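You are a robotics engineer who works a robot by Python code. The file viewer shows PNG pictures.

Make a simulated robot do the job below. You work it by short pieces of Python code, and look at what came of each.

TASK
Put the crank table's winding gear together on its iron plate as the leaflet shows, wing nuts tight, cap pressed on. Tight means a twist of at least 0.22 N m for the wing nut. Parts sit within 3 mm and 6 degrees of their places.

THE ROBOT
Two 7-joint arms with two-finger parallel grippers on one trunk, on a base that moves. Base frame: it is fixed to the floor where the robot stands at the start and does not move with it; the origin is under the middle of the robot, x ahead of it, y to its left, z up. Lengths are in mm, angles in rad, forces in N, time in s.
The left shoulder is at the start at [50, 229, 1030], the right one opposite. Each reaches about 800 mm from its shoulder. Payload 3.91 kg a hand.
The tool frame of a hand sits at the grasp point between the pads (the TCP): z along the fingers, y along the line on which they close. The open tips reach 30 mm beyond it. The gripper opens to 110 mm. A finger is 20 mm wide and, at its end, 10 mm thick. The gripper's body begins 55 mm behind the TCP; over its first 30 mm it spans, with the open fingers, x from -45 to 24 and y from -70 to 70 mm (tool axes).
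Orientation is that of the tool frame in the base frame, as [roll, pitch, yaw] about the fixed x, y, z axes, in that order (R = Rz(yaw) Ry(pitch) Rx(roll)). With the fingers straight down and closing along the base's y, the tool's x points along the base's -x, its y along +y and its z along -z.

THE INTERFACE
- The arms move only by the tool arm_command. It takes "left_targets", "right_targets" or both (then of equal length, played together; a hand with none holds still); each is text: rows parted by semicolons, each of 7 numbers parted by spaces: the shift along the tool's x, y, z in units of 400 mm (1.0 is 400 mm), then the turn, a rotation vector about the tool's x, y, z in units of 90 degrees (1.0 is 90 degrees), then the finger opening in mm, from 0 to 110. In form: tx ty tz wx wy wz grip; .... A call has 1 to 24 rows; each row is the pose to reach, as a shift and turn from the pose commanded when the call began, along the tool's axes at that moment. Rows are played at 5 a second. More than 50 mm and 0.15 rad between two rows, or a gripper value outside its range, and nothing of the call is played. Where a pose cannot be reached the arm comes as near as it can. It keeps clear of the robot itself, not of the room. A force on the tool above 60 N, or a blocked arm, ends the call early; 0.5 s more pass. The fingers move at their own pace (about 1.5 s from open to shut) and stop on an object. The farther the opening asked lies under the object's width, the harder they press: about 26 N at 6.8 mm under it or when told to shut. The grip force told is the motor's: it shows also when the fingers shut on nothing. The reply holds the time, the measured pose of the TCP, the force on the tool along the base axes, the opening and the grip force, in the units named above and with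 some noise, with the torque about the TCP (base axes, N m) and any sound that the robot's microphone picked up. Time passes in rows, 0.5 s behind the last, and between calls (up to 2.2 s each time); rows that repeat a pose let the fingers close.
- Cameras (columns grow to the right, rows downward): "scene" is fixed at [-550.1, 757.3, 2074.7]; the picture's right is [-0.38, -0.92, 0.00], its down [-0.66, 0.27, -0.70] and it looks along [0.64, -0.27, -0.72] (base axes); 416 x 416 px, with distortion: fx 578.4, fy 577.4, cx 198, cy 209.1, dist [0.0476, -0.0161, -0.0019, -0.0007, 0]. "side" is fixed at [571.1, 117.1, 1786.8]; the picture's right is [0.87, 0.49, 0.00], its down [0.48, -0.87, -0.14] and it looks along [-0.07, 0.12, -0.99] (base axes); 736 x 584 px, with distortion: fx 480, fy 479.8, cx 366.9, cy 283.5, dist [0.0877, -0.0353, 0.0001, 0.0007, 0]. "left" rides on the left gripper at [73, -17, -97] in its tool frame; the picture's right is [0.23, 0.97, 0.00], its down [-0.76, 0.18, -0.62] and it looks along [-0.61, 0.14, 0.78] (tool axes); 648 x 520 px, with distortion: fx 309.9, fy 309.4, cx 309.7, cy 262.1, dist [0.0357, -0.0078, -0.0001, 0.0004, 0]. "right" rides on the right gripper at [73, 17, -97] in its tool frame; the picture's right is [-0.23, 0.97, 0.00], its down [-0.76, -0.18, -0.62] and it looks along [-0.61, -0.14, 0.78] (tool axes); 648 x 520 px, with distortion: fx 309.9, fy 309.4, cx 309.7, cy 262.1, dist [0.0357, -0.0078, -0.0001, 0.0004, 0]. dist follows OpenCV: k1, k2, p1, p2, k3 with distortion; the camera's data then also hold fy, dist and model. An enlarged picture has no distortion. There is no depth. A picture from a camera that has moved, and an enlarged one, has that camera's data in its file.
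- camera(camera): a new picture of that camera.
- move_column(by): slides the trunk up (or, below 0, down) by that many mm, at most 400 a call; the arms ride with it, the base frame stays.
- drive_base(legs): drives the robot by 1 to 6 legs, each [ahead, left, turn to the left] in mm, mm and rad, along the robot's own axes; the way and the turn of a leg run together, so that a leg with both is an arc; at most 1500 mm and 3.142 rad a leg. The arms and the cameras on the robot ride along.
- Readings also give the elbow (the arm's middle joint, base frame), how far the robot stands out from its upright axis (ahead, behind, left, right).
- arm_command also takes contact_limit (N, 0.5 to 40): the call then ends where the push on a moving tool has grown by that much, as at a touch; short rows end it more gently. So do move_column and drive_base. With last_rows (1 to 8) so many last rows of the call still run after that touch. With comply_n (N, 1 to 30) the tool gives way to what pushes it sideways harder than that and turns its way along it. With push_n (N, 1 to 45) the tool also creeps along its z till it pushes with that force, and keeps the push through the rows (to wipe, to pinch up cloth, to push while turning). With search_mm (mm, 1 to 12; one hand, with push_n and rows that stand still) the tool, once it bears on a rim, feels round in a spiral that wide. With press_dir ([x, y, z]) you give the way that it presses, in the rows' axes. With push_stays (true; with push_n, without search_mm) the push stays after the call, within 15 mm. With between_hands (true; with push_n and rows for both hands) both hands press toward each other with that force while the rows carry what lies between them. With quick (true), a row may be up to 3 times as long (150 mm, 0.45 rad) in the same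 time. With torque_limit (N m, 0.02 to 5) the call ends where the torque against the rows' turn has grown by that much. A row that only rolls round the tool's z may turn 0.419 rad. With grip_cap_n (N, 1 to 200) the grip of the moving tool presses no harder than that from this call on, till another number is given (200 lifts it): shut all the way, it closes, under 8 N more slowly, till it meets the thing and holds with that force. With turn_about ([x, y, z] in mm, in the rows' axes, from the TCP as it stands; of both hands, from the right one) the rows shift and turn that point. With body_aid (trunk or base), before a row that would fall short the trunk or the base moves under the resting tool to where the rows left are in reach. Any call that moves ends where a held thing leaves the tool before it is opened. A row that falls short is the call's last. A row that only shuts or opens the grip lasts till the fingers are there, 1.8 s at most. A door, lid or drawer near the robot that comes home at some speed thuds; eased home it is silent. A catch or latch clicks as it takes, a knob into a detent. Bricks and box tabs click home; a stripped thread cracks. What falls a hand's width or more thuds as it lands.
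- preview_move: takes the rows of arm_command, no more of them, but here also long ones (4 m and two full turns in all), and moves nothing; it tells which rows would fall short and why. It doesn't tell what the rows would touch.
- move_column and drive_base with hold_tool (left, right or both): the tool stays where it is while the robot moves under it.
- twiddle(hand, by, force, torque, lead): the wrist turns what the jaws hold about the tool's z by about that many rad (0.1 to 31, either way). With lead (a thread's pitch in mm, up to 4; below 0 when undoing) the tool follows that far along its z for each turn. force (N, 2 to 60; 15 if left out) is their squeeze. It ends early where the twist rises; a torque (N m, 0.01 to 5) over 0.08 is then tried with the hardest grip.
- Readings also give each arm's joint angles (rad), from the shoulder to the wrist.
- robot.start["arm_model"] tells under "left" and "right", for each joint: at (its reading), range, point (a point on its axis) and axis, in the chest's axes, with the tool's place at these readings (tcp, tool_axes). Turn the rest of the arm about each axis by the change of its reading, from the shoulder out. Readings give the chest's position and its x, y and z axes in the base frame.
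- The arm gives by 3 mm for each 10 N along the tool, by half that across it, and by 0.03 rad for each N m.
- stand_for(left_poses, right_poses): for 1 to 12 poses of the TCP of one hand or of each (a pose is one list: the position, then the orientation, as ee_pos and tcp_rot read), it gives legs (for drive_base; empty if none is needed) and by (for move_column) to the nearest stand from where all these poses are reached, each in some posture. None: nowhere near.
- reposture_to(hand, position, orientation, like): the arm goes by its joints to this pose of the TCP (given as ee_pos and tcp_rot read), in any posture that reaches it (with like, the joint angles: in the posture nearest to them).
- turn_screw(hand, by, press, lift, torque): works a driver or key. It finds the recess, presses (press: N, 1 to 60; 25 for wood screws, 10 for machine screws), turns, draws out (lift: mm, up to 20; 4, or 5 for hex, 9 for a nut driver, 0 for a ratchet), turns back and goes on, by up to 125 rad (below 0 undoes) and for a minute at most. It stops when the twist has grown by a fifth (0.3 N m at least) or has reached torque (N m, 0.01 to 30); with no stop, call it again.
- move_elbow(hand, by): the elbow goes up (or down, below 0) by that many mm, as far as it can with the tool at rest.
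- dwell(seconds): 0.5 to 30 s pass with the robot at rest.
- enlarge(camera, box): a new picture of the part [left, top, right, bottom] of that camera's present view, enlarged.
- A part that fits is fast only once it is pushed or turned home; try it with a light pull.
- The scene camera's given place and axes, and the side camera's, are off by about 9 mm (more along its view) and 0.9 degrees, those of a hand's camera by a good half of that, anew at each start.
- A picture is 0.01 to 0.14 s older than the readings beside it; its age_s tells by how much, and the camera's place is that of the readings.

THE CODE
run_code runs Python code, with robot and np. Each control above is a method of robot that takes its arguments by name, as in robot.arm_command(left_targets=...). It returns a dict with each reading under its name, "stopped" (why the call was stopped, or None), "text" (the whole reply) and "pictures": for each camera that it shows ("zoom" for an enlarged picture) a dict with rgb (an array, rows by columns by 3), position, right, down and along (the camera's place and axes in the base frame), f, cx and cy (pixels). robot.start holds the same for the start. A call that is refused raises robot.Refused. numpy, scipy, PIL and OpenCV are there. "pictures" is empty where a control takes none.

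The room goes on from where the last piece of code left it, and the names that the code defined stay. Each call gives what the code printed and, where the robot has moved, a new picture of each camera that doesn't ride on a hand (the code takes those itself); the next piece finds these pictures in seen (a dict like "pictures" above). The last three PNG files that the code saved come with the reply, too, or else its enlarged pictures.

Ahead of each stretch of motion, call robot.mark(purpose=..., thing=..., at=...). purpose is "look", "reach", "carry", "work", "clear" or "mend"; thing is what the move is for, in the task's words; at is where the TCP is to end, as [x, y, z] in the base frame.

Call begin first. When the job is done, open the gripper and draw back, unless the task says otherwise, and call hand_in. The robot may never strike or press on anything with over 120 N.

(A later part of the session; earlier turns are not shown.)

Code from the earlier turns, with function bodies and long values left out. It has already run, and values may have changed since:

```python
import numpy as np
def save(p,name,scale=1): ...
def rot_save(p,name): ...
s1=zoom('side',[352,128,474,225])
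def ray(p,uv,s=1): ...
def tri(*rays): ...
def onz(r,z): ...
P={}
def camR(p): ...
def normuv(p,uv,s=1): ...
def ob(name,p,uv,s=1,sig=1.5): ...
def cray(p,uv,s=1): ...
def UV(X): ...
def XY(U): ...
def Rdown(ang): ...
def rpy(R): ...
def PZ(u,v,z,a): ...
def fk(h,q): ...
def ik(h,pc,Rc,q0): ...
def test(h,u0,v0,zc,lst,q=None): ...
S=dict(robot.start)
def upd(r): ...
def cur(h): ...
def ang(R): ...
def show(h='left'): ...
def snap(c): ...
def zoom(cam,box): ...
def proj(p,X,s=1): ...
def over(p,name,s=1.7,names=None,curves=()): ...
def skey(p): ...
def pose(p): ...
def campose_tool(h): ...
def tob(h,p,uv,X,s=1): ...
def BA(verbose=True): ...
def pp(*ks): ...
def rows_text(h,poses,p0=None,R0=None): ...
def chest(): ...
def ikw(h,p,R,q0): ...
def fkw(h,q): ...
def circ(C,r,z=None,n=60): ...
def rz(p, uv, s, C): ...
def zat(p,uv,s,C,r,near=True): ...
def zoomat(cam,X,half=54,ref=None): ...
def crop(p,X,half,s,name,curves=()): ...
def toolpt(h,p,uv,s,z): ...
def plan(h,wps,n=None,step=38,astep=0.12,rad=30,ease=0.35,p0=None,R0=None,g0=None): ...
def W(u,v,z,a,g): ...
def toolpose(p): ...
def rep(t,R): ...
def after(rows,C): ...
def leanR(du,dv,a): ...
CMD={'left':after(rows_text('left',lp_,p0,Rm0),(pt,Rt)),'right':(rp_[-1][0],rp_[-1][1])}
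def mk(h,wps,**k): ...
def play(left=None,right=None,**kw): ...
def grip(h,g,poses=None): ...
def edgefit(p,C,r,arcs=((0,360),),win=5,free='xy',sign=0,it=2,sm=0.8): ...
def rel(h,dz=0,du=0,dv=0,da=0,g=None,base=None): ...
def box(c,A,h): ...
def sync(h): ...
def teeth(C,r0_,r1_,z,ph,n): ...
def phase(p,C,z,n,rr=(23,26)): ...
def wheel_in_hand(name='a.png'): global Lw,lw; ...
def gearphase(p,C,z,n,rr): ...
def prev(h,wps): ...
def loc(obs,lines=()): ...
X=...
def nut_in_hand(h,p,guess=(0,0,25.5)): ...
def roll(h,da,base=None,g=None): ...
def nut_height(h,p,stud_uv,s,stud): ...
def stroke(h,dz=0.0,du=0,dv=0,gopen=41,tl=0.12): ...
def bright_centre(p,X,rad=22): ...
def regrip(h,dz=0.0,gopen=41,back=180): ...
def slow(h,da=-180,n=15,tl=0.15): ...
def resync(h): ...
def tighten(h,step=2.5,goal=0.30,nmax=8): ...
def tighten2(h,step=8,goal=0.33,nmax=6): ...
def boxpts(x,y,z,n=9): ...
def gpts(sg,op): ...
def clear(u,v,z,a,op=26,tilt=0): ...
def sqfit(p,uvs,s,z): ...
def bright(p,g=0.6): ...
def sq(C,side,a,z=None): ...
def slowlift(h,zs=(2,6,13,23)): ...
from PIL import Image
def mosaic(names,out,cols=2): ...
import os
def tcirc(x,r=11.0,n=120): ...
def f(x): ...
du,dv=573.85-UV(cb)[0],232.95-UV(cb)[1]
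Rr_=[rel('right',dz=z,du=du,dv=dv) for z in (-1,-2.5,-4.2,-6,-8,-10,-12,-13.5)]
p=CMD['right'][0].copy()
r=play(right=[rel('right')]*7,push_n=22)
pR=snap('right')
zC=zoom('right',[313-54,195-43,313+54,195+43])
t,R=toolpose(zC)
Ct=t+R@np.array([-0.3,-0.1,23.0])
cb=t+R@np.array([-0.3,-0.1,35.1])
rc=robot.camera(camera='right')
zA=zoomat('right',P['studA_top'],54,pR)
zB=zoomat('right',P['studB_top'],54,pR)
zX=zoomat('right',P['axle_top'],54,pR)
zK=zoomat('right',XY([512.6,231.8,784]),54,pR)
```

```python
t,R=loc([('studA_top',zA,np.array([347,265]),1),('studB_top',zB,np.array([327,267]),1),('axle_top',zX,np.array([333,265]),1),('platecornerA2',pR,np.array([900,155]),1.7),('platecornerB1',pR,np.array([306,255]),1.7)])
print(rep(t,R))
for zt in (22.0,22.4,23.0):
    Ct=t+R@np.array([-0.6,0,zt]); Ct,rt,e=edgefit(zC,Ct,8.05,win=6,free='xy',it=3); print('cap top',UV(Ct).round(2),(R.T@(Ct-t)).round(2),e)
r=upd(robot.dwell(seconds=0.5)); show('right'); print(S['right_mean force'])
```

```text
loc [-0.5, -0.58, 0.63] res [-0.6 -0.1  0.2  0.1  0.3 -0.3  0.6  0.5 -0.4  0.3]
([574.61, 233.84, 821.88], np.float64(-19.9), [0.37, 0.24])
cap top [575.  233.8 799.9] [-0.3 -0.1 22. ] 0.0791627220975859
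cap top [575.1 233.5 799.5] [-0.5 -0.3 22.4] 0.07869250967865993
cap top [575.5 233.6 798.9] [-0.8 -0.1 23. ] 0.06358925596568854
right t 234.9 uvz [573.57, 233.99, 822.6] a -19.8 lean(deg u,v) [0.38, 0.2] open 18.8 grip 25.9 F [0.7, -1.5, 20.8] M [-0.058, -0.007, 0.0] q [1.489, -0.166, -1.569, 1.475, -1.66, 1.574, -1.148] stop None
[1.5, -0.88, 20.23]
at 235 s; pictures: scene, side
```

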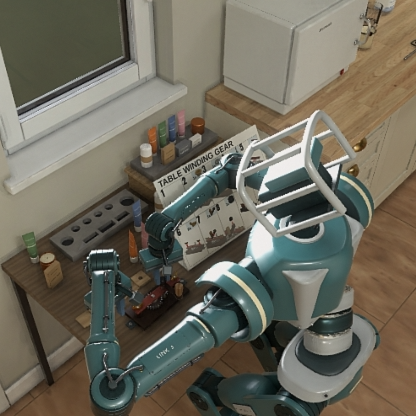

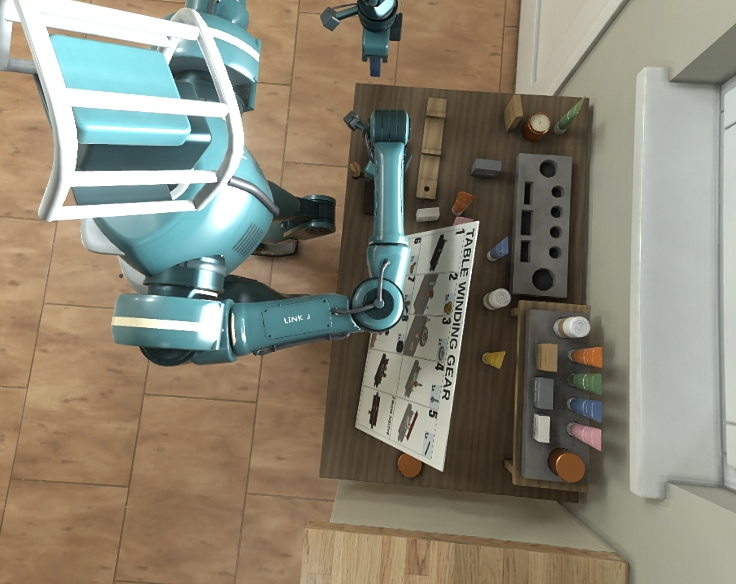

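```python
p=cur('right')[0].copy(); p[:2]=CMD['right'][0][:2]; p[2]=822.4-6.0; CMD['right']=(p,CMD['right'][1])
robot.mark(purpose='work',thing='try the cap with a light pull',at=(p+[0,0,7.6]).round(1).tolist())
zC0=zC
r=play(right=[rel('right',dz=z) for z in (3,6,7.6,7.6,7.6)])
print(UV(np.array(S['right_mean force'])).round(2))
pR=snap('right')
zC=zoom('right',[313-54,195-43,313+54,195+43]); t,R=toolpose(zC); Ct=t+R@np.array([-0.3,-0.1,23.0]); cb=t+R@np.array([-0.3,-0.1,35.1])
print(over(bright(pR,.8),'a.png',1.7,names=['studA_top','studB_top','axle_top','screwA','screwB','platecornerA1','platecornerA2','platecornerB1','platecornerB2']))
over(bright(zC,.5),'b.png',1.6,names=[],curves=[circ(Ct,8.05,Ct[2]),circ(cb,10,cb[2])]); print(rep(t,R))
```

```text
right t 236.0 uvz [573.21, 233.94, 822.9] a -19.8 lean(deg u,v) [0.25, 0.19] open 18.8 grip 26.1 F [0.5, -0.4, 5.1] M [0.031, -0.003, 0.01] q [1.491, -0.166, -1.569, 1.478, -1.656, 1.576, -1.145] stop None
["right joints allow a turn about the tool's z of: [4.189, -1.745]"]
[ 0.4 -0.4  5.8]
{'studA_top': (887, 79), 'studB_top': (403, 381), 'axle_top': (641, 217), 'screwB': (367, 350), 'platecornerA2': (899, 156), 'platecornerB1': (307, 255), 'platecornerB2': (451, 412)}
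([574.57, 234.06, 823.04], np.float64(-19.91), [0.25, 0.18])
at 236 s; pictures: scene, side, a.png, b.png
```

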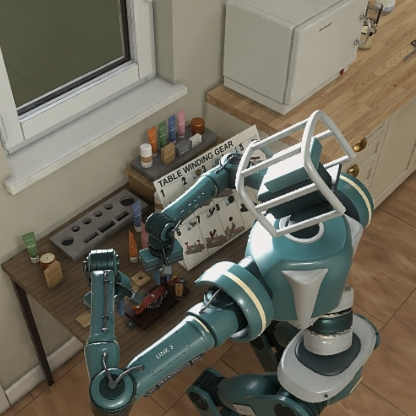

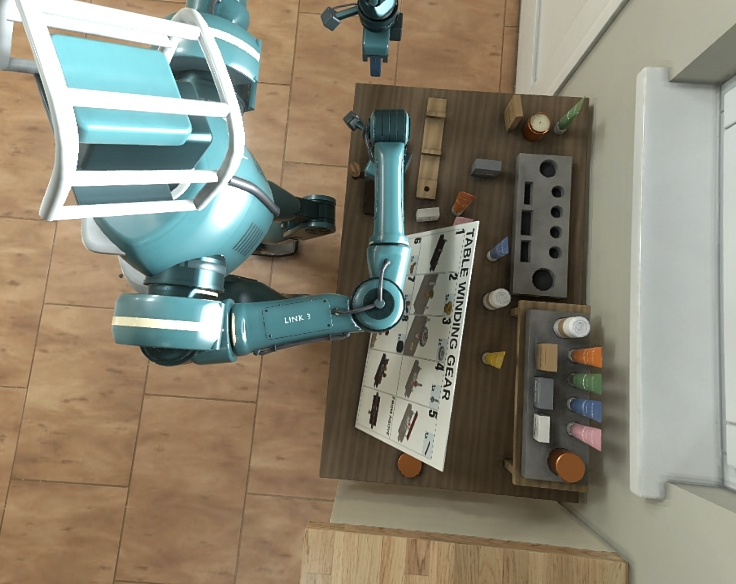

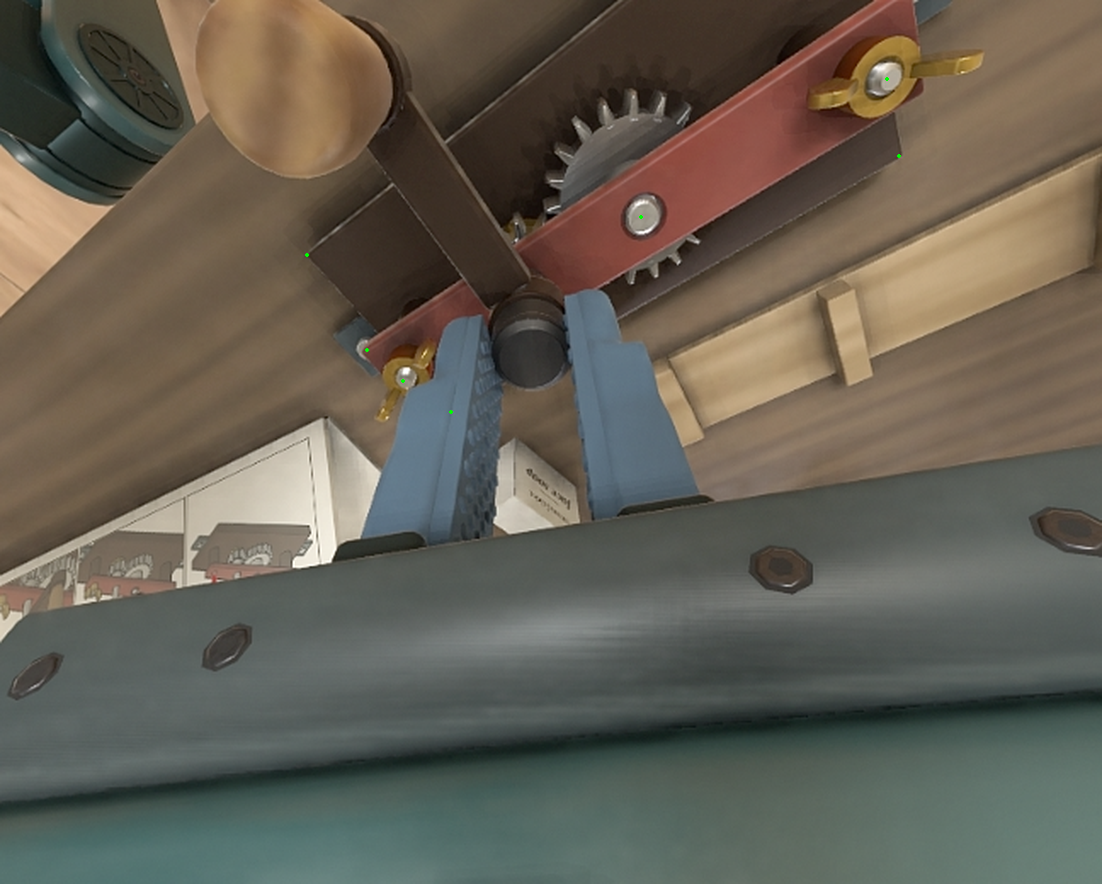

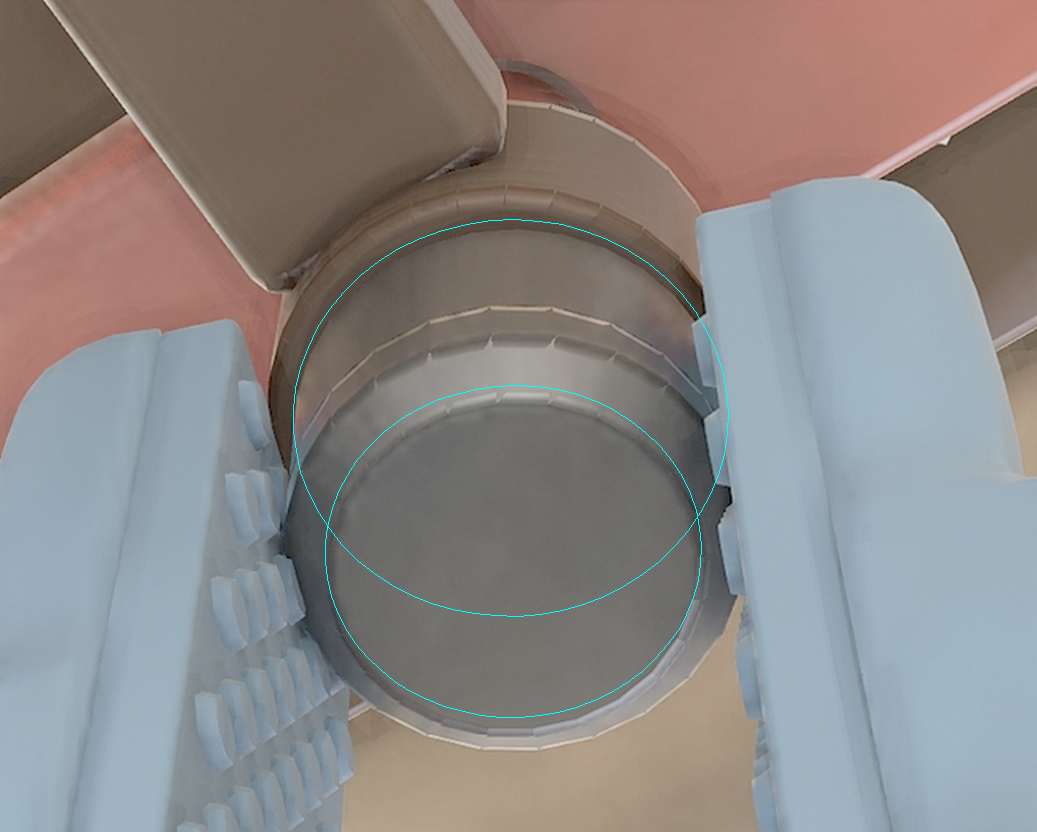

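```python
r=play(right=[rel('right',dz=z) for z in (2.8,4.4,4.4,4.4)])
print(UV(np.array(S['right_mean force'])).round(2))
pR=snap('right')
zC=zoom('right',[313-54,195-43,313+54,195+43]); t,R=toolpose(zC); Ct=t+R@np.array([-0.3,-0.1,23.0]); cb=t+R@np.array([-0.3,-0.1,35.1])
print(over(bright(pR,.8),'a.png',1.7,names=['studA_top','studB_top','axle_top','screwA','screwB','platecornerA1','platecornerA2','platecornerB1','platecornerB2']))
over(bright(zC,.5),'b.png',1.6,names=[],curves=[circ(Ct,8.05,Ct[2]),circ(cb,10,cb[2])]); print(rep(t,R))
```

```text
right t 236.9 uvz [574.73, 233.9, 823.0] a -19.92 lean(deg u,v) [0.23, -0.05] open 18.8 grip 26.4 F [0.1, -0.2, -1.5] M [0.032, -0.026, -0.02] q [1.492, -0.166, -1.567, 1.477, -1.653, 1.581, -1.147] stop None
["right joints allow a turn about the tool's z of: [4.189, -1.745]"]
[ 0.6 -0.1 -2.1]
{'studA_top': (889, 75), 'studB_top': (405, 379), 'axle_top': (643, 214), 'screwB': (369, 348), 'platecornerA2': (902, 154), 'platecornerB1': (309, 253), 'platecornerB2': (453, 411)}
([575.04, 233.78, 823.5], np.float64(-20.01), [0.04, -0.08])
at 237 s; pictures: scene, side, a.png, b.png
```

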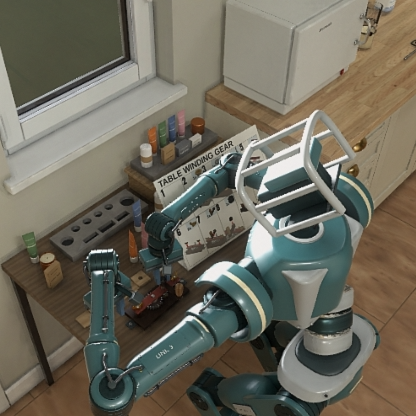

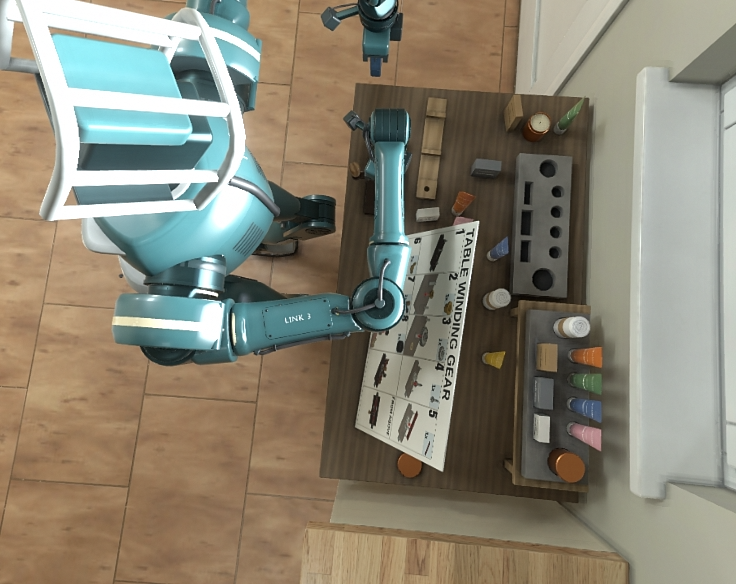

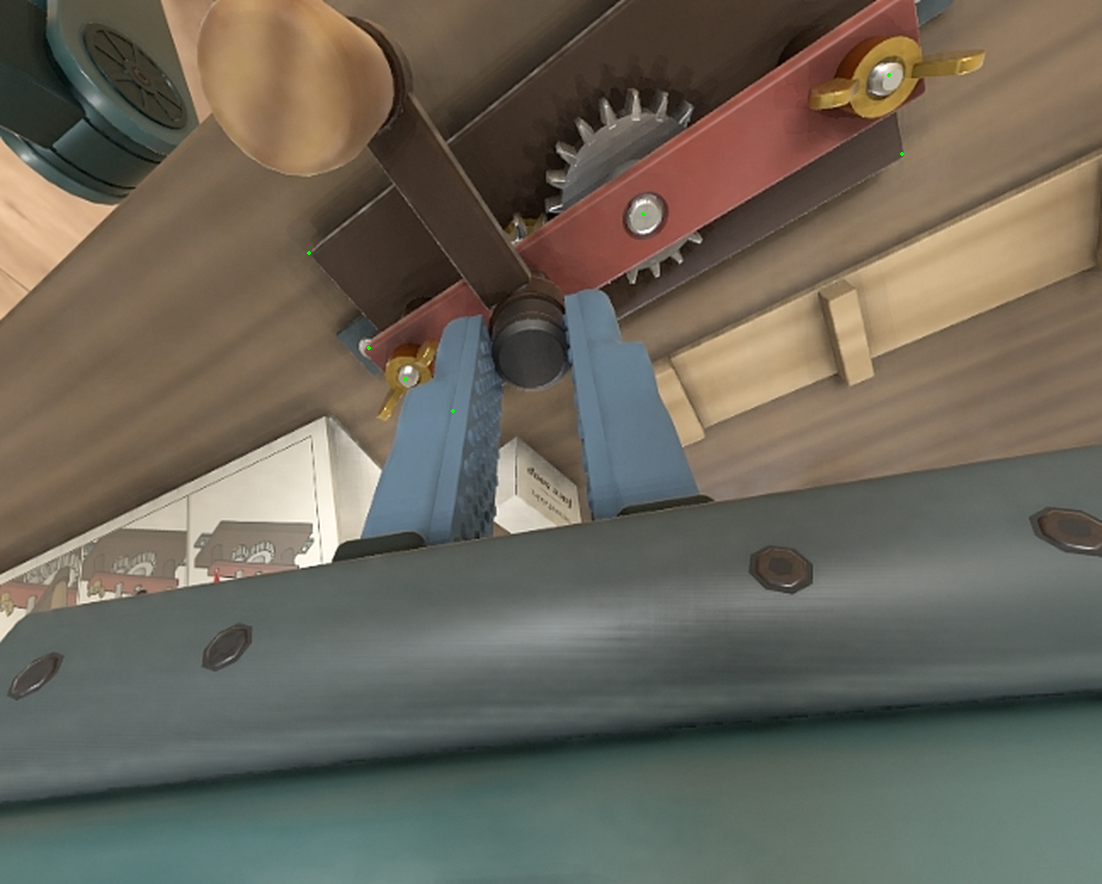

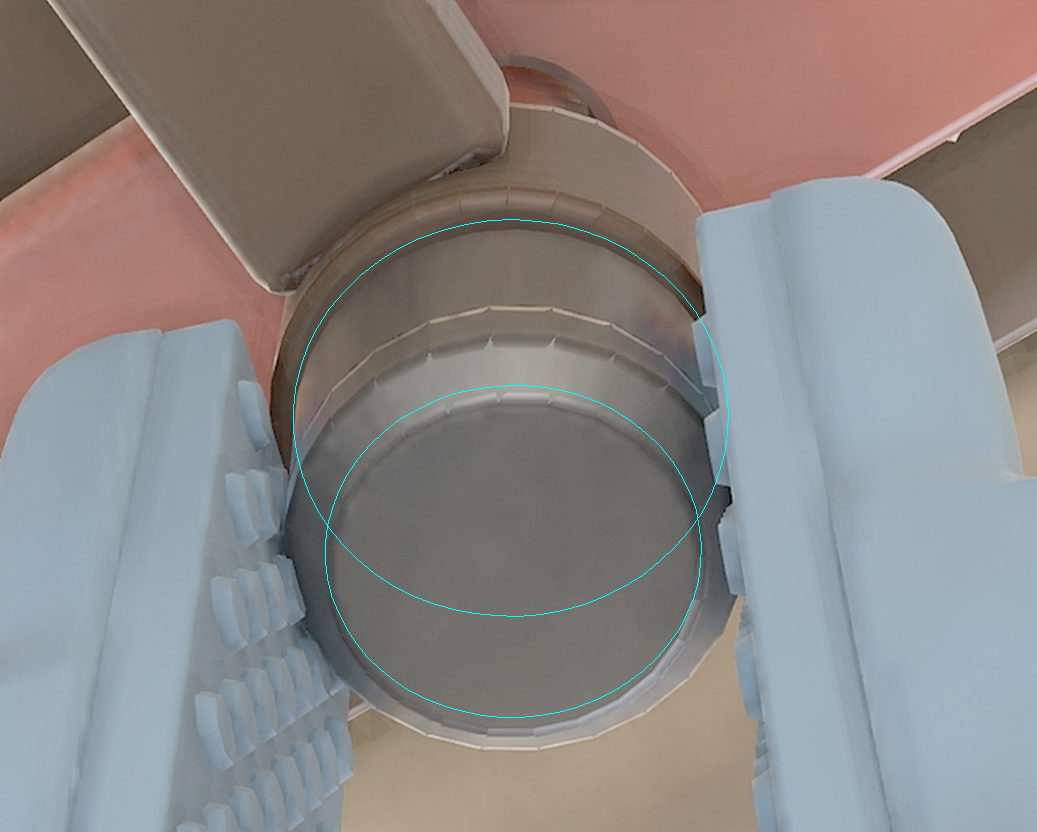

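```python
ur=UV(CMD['right'][0]); print(ur)
end=W(505,10,890,-20,45)
robot.mark(purpose='clear',thing='cap',at=end[0].round(1).tolist())
r=play(right=grip('right',33))
pRo=snap('right'); zCo=zoom('right',[313-54,195-43,313+54,195+43]); zKo=zoom('right',[170,10,290,106]); zArm=zoom('right',[205,60,345,200])
zAo=zoomat('right',P['studA_top'],54,pRo); zXo=zoomat('right',P['axle_top'],54,pRo)
over(bright(zCo,.5),'b.png',1.5,names=[])
if S['right_opening']>27:
    Rr_=[rel('right',dz=7,g=33),rel('right',dz=22,g=33)]
    Rr_+=plan('right',[W(ur[0],ur[1]-8,872,-20,33),W(555,150,888,-20,40),end],p0=Rr_[-1][0],R0=Rr_[-1][1],g0=33,n=9,rad=25)
    r=play(right=Rr_)
    ps=snap('side'); z1=zoomat('side',XY([565,257,760]),62,ps); over(bright(z1,.65),'a.png',1.6,names=[])
```

```text
[574.5 233.4 828.4]
right t 237.5 uvz [573.84, 233.87, 825.2] a -19.92 lean(deg u,v) [0.23, -0.05] open 32.6 grip 0.1 F [0.0, -0.2, -0.6] M [-0.018, 0.008, -0.01] q [1.494, -0.166, -1.566, 1.477, -1.651, 1.581, -1.145] stop None
["right joints allow a turn about the tool's z of: [4.189, -1.745]"]
right t 240.1 uvz [504.4, 11.04, 886.5] a -19.92 lean(deg u,v) [0.01, 0.03] open 44.8 grip 0.0 F [-0.5, 0.3, 0.4] M [0.013, 0.005, -0.01] q [1.55, 0.552, -1.391, 2.335, -1.466, 1.705, -1.0] stop None
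["right joints allow a turn about the tool's z of: [4.014, -1.92]"]
at 240 s; pictures: scene, side, b.png, a.png
```

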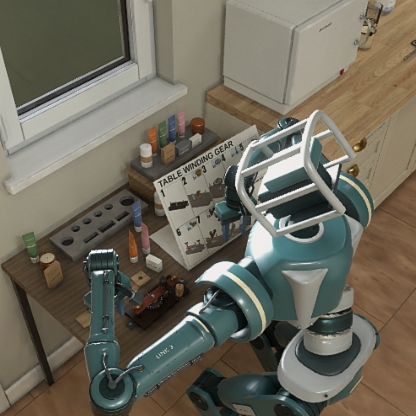

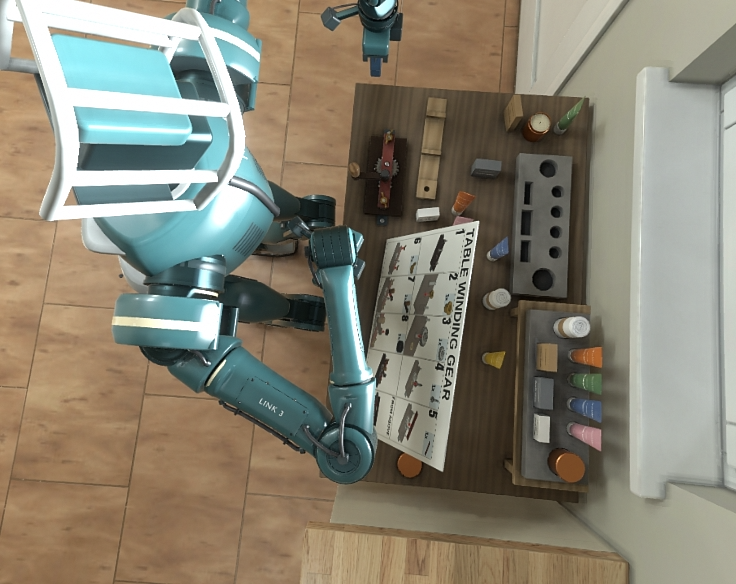

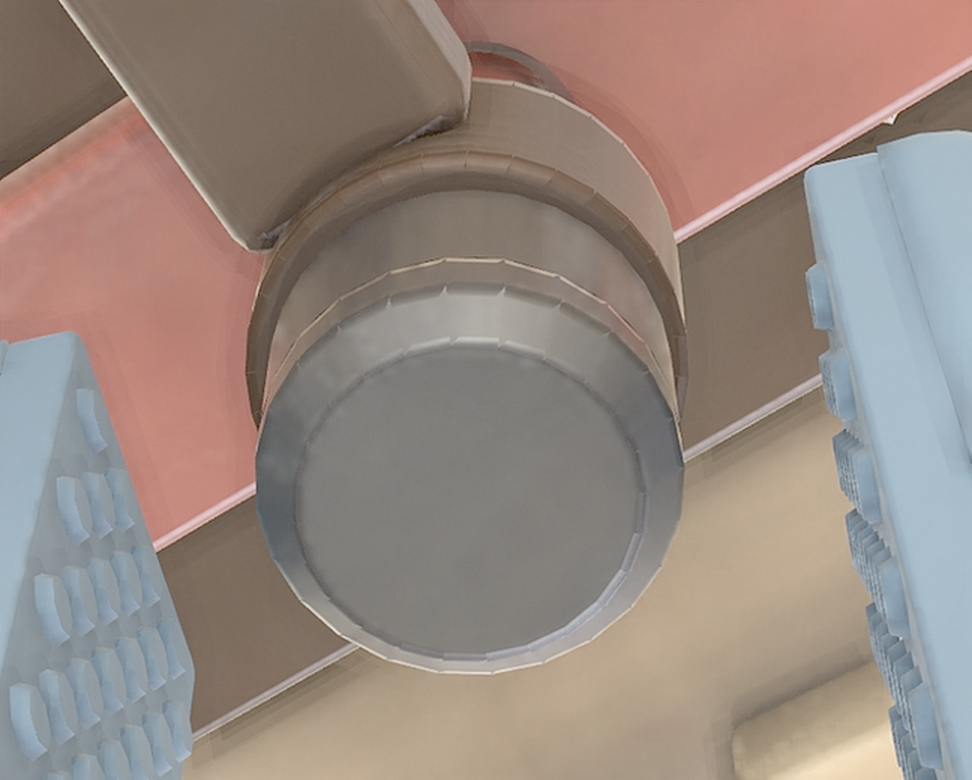

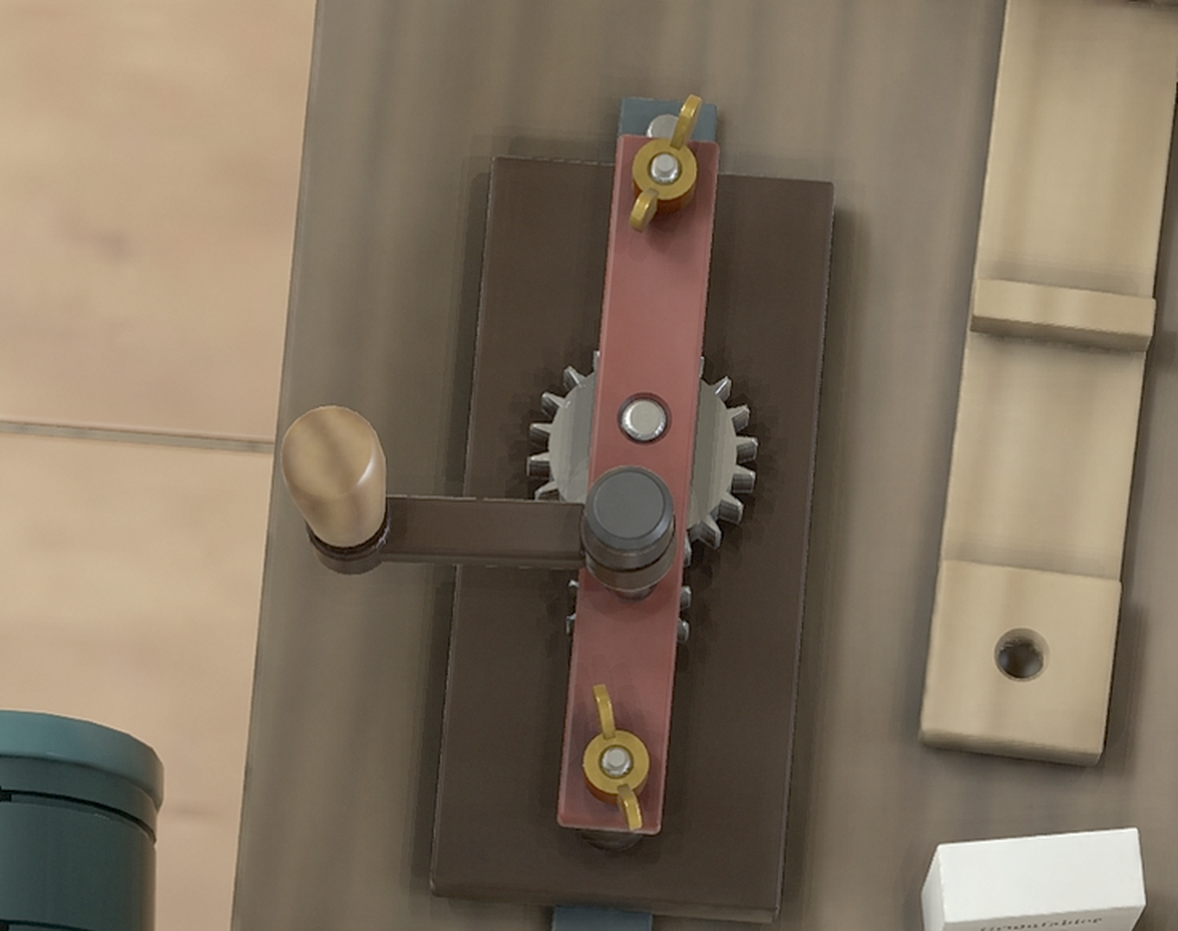

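```python
print(over(bright(zArm,.55),'a.png',1.7,names=['axle_top']))
zs=zoomat('side',XY([548,233,785]),24,ps); print(over(bright(zs,.55),'b.png',1.5,names=['axle_top','studB_top']))
pc=snap('scene'); zc=zoomat('scene',XY([555,255,770]),36,pc); print(over(bright(zc,.6),'c.png',2.4,names=['studA_top','studB_top','axle_top']))
```

```text
{}
{'axle_top': (867, 202)}
{'studA_top': (176, 672), 'studB_top': (682, 260), 'axle_top': (388, 534)}
at 240 s; pictures: a.png, b.png, c.png
```

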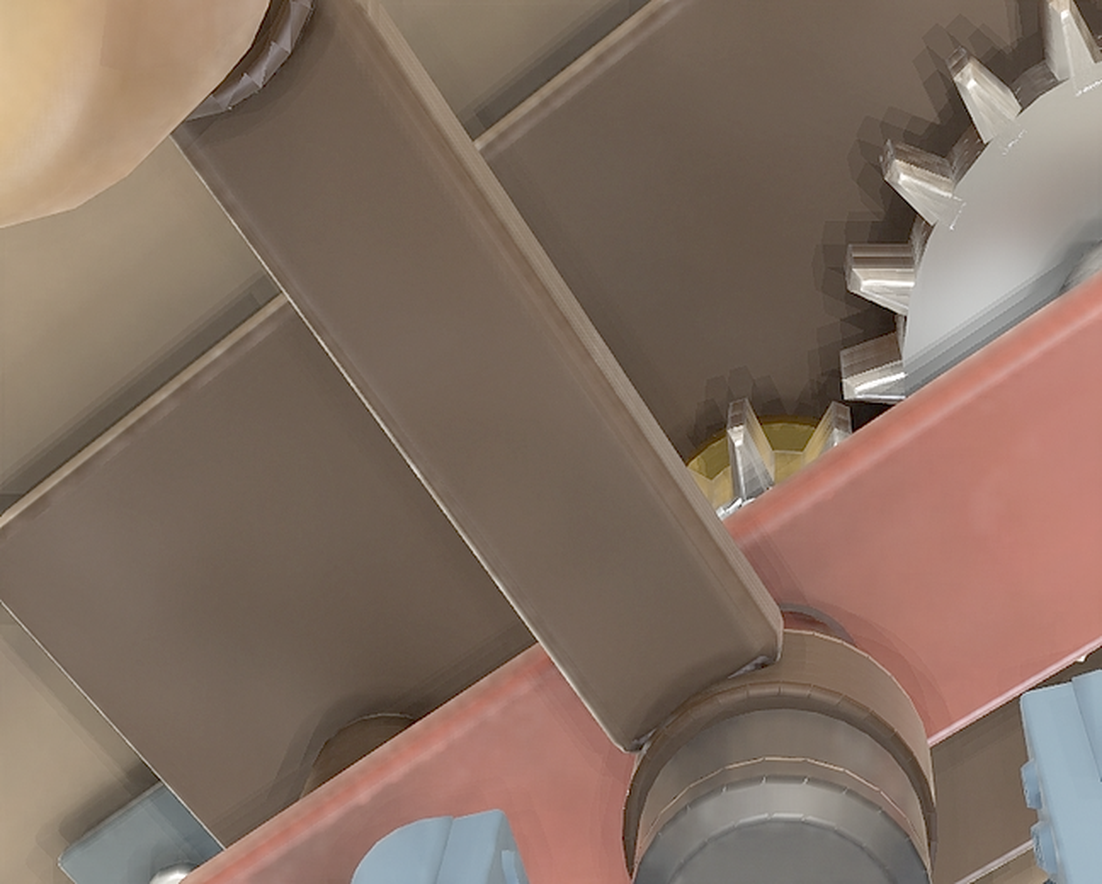

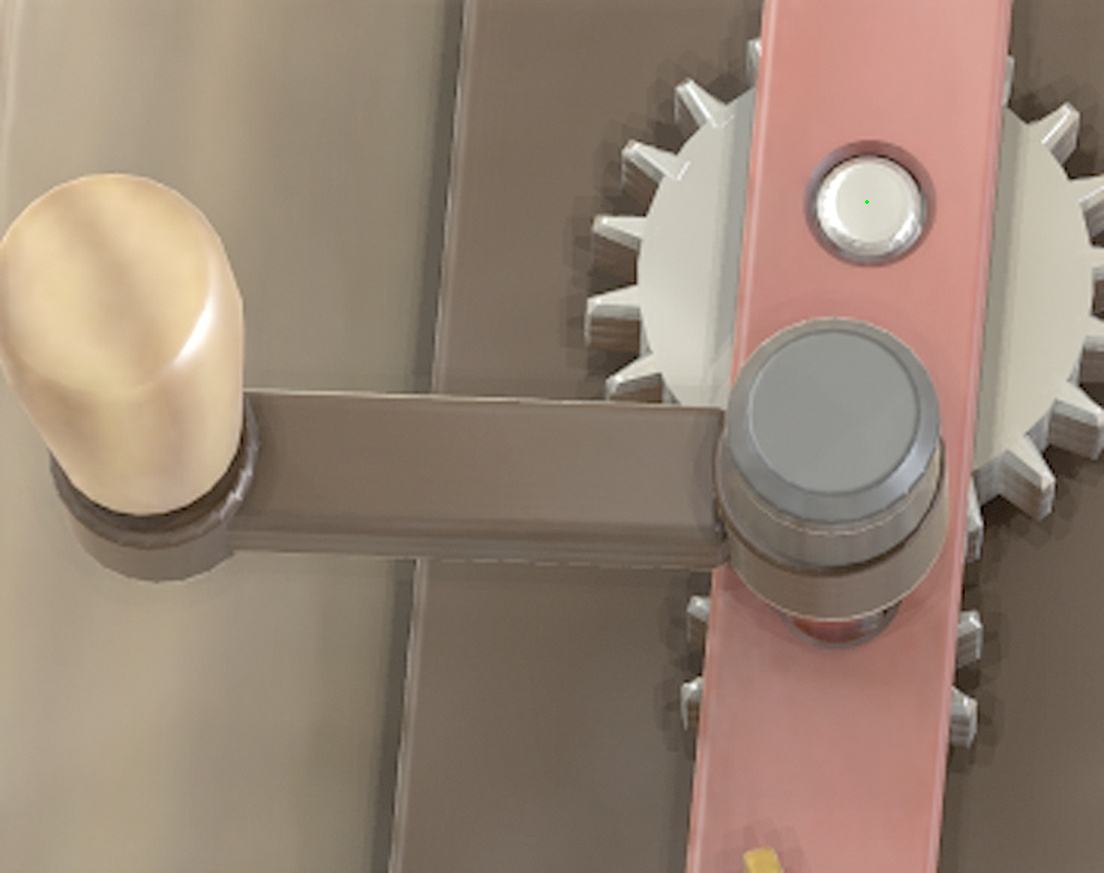

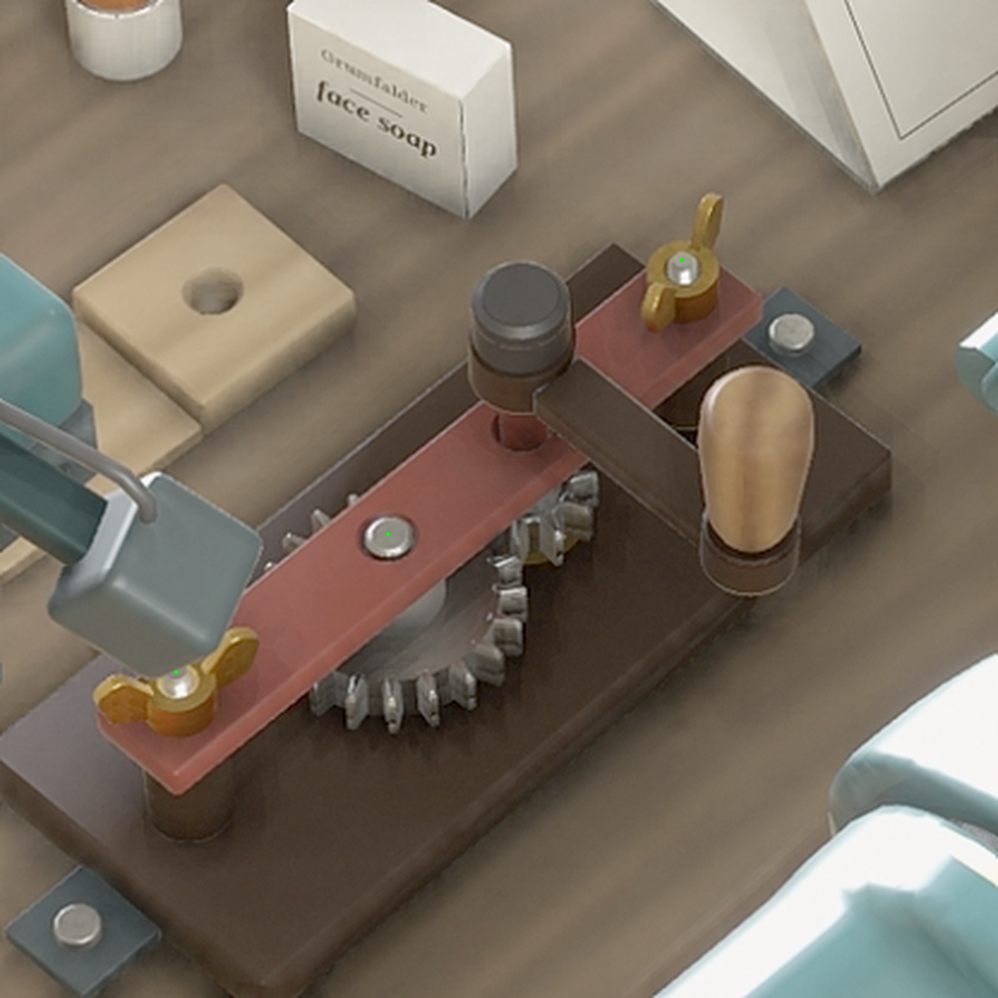

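```python
N=[]
for p,s,a,b,w in [(zs,1.5,(248,391),(722,408),1),(zs,1.5,(235,551),(712,569),1),(zArm,1.7,(175,139),(615,746),1.5),(zArm,1.7,(380,5),(775,603),1.5),(zc,2.4,(578,359),(697,446),.4),(zc,2.4,(535,418),(697,546),.4)]:
    n=np.cross(cray(p,a,s)[1],cray(p,b,s)[1]); N.append(w*n/np.linalg.norm(n))
N=np.array(N); d=np.linalg.svd(N)[2][-1]; dd=UV(d); dd=dd*np.sign(-dd[0])
print('dir',dd,'yaw',np.degrees(np.arctan2(-dd[1],-dd[0])).round(2),'sag',np.degrees(np.arcsin(-dd[2])).round(2),'res',np.degrees(N@d).round(2))
X=tri([cray(zs,(834,411),1.5),cray(zc,(521,297),2.4)]); print(X if isinstance(X,tuple) else UV(X))
if isinstance(X,tuple): print(UV(X[0]))
# compare with the start: has anything else moved?
s0=robot.start['pictures']['side']['rgb']; s1=ps['rgb']
M=np.hstack([s0[60:520,320:640],s1[60:520,320:640]]); Image.fromarray(M).resize((M.shape[1]*2,M.shape[0]*2),Image.LANCZOS).save('a.png')
```

```text
dir [-1.  -0.  -0.1] yaw 0.95 sag 4.3 res [ 0.1  0.1 -0.5  0.  -1.  -0.3]
Traceback (most recent call last):
  File "code123", line 6, in <module>
    X=tri([cray(zs,(834,411),1.5),cray(zc,(521,297),2.4)]); print(X if isinstance(X,tuple) else UV(X))
  File "code5", line 15, in tri
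    M=np.eye(3)-np.outer(d,d);A+=M;b+=M@o
      ~~~~~~~~~^~~~~~~~~~~~~~
ValueError: operands could not be broadcast together with shapes (3,3) (6,6)
at 240 s; pictures: none, as the robot has not moved
```

```python
def tri2(rays):
    A=np.zeros((3,3)); b=np.zeros(3)
    for o,d in rays:
        d=d/np.linalg.norm(d); M=np.eye(3)-np.outer(d,d); A+=M; b+=M@o
    return np.linalg.solve(A,b)
print('cap top',UV(tri2([cray(zs,(834,411),1.5),cray(zc,(521,297),2.4),cray(zCo,(470,503),1.5)])).round(2))
print('axle top',UV(tri2([cray(zs,(869,201),1.5),cray(zc,(387,534),2.4)])).round(2))
s0=robot.start['pictures']['side']['rgb']; s1=ps['rgb']
M=np.hstack([s0[60:520,320:640],s1[60:520,320:640]]); Image.fromarray(M).resize((M.shape[1]*2,M.shape[0]*2),Image.LANCZOS).save('a.png')
print(S['left_opening'],S['right_opening'],UV(cur('left')[0]),UV(cur('right')[0]))
```

```text
cap top [573.7 233.4 800.3]
axle top [575.7 271.1 756.3]
45.1 44.8 [537.5 446.7 890.2] [504.4  11.  886.5]
at 240 s; pictures: a.png
```

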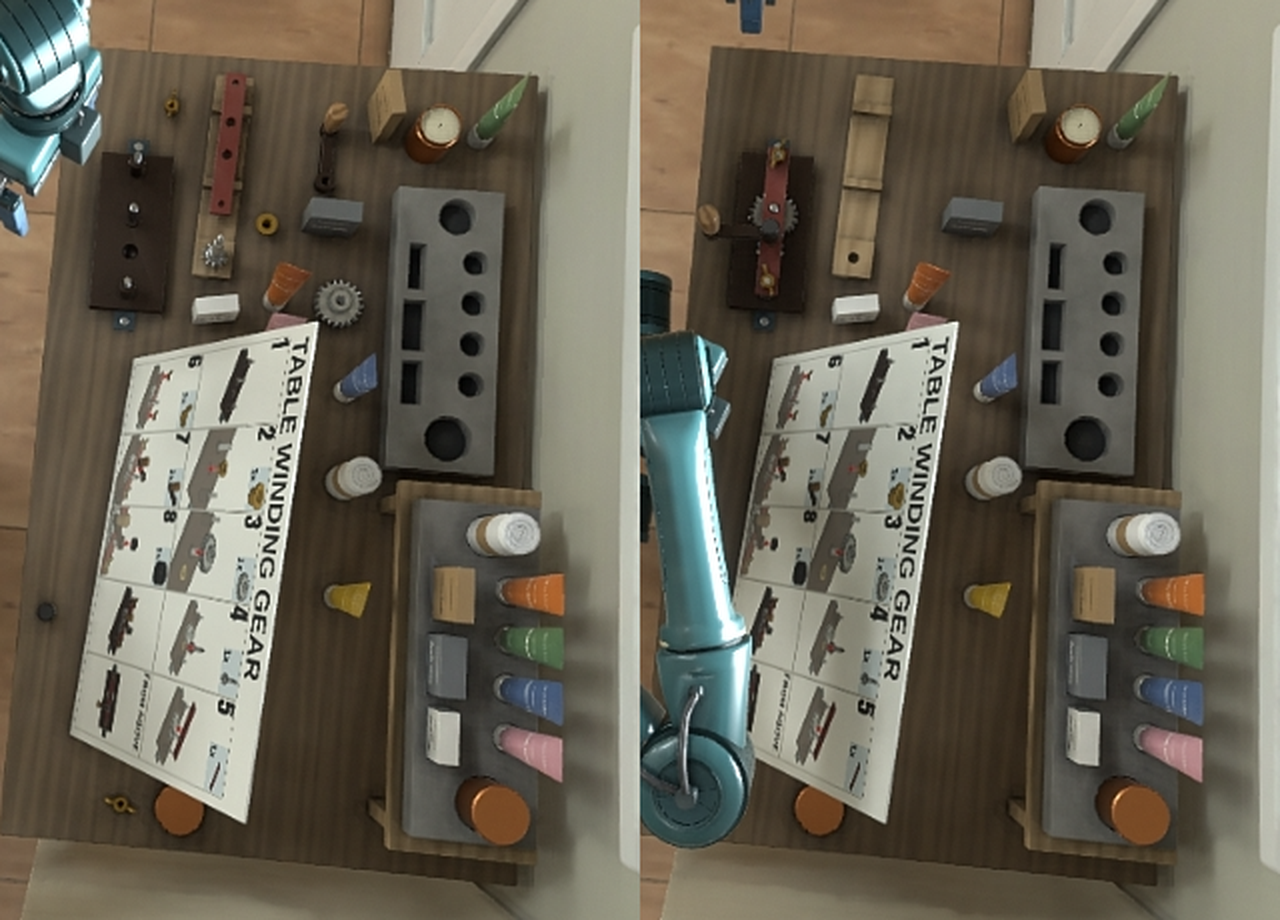

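Request:
hand_in()

```text
Handed in.
```

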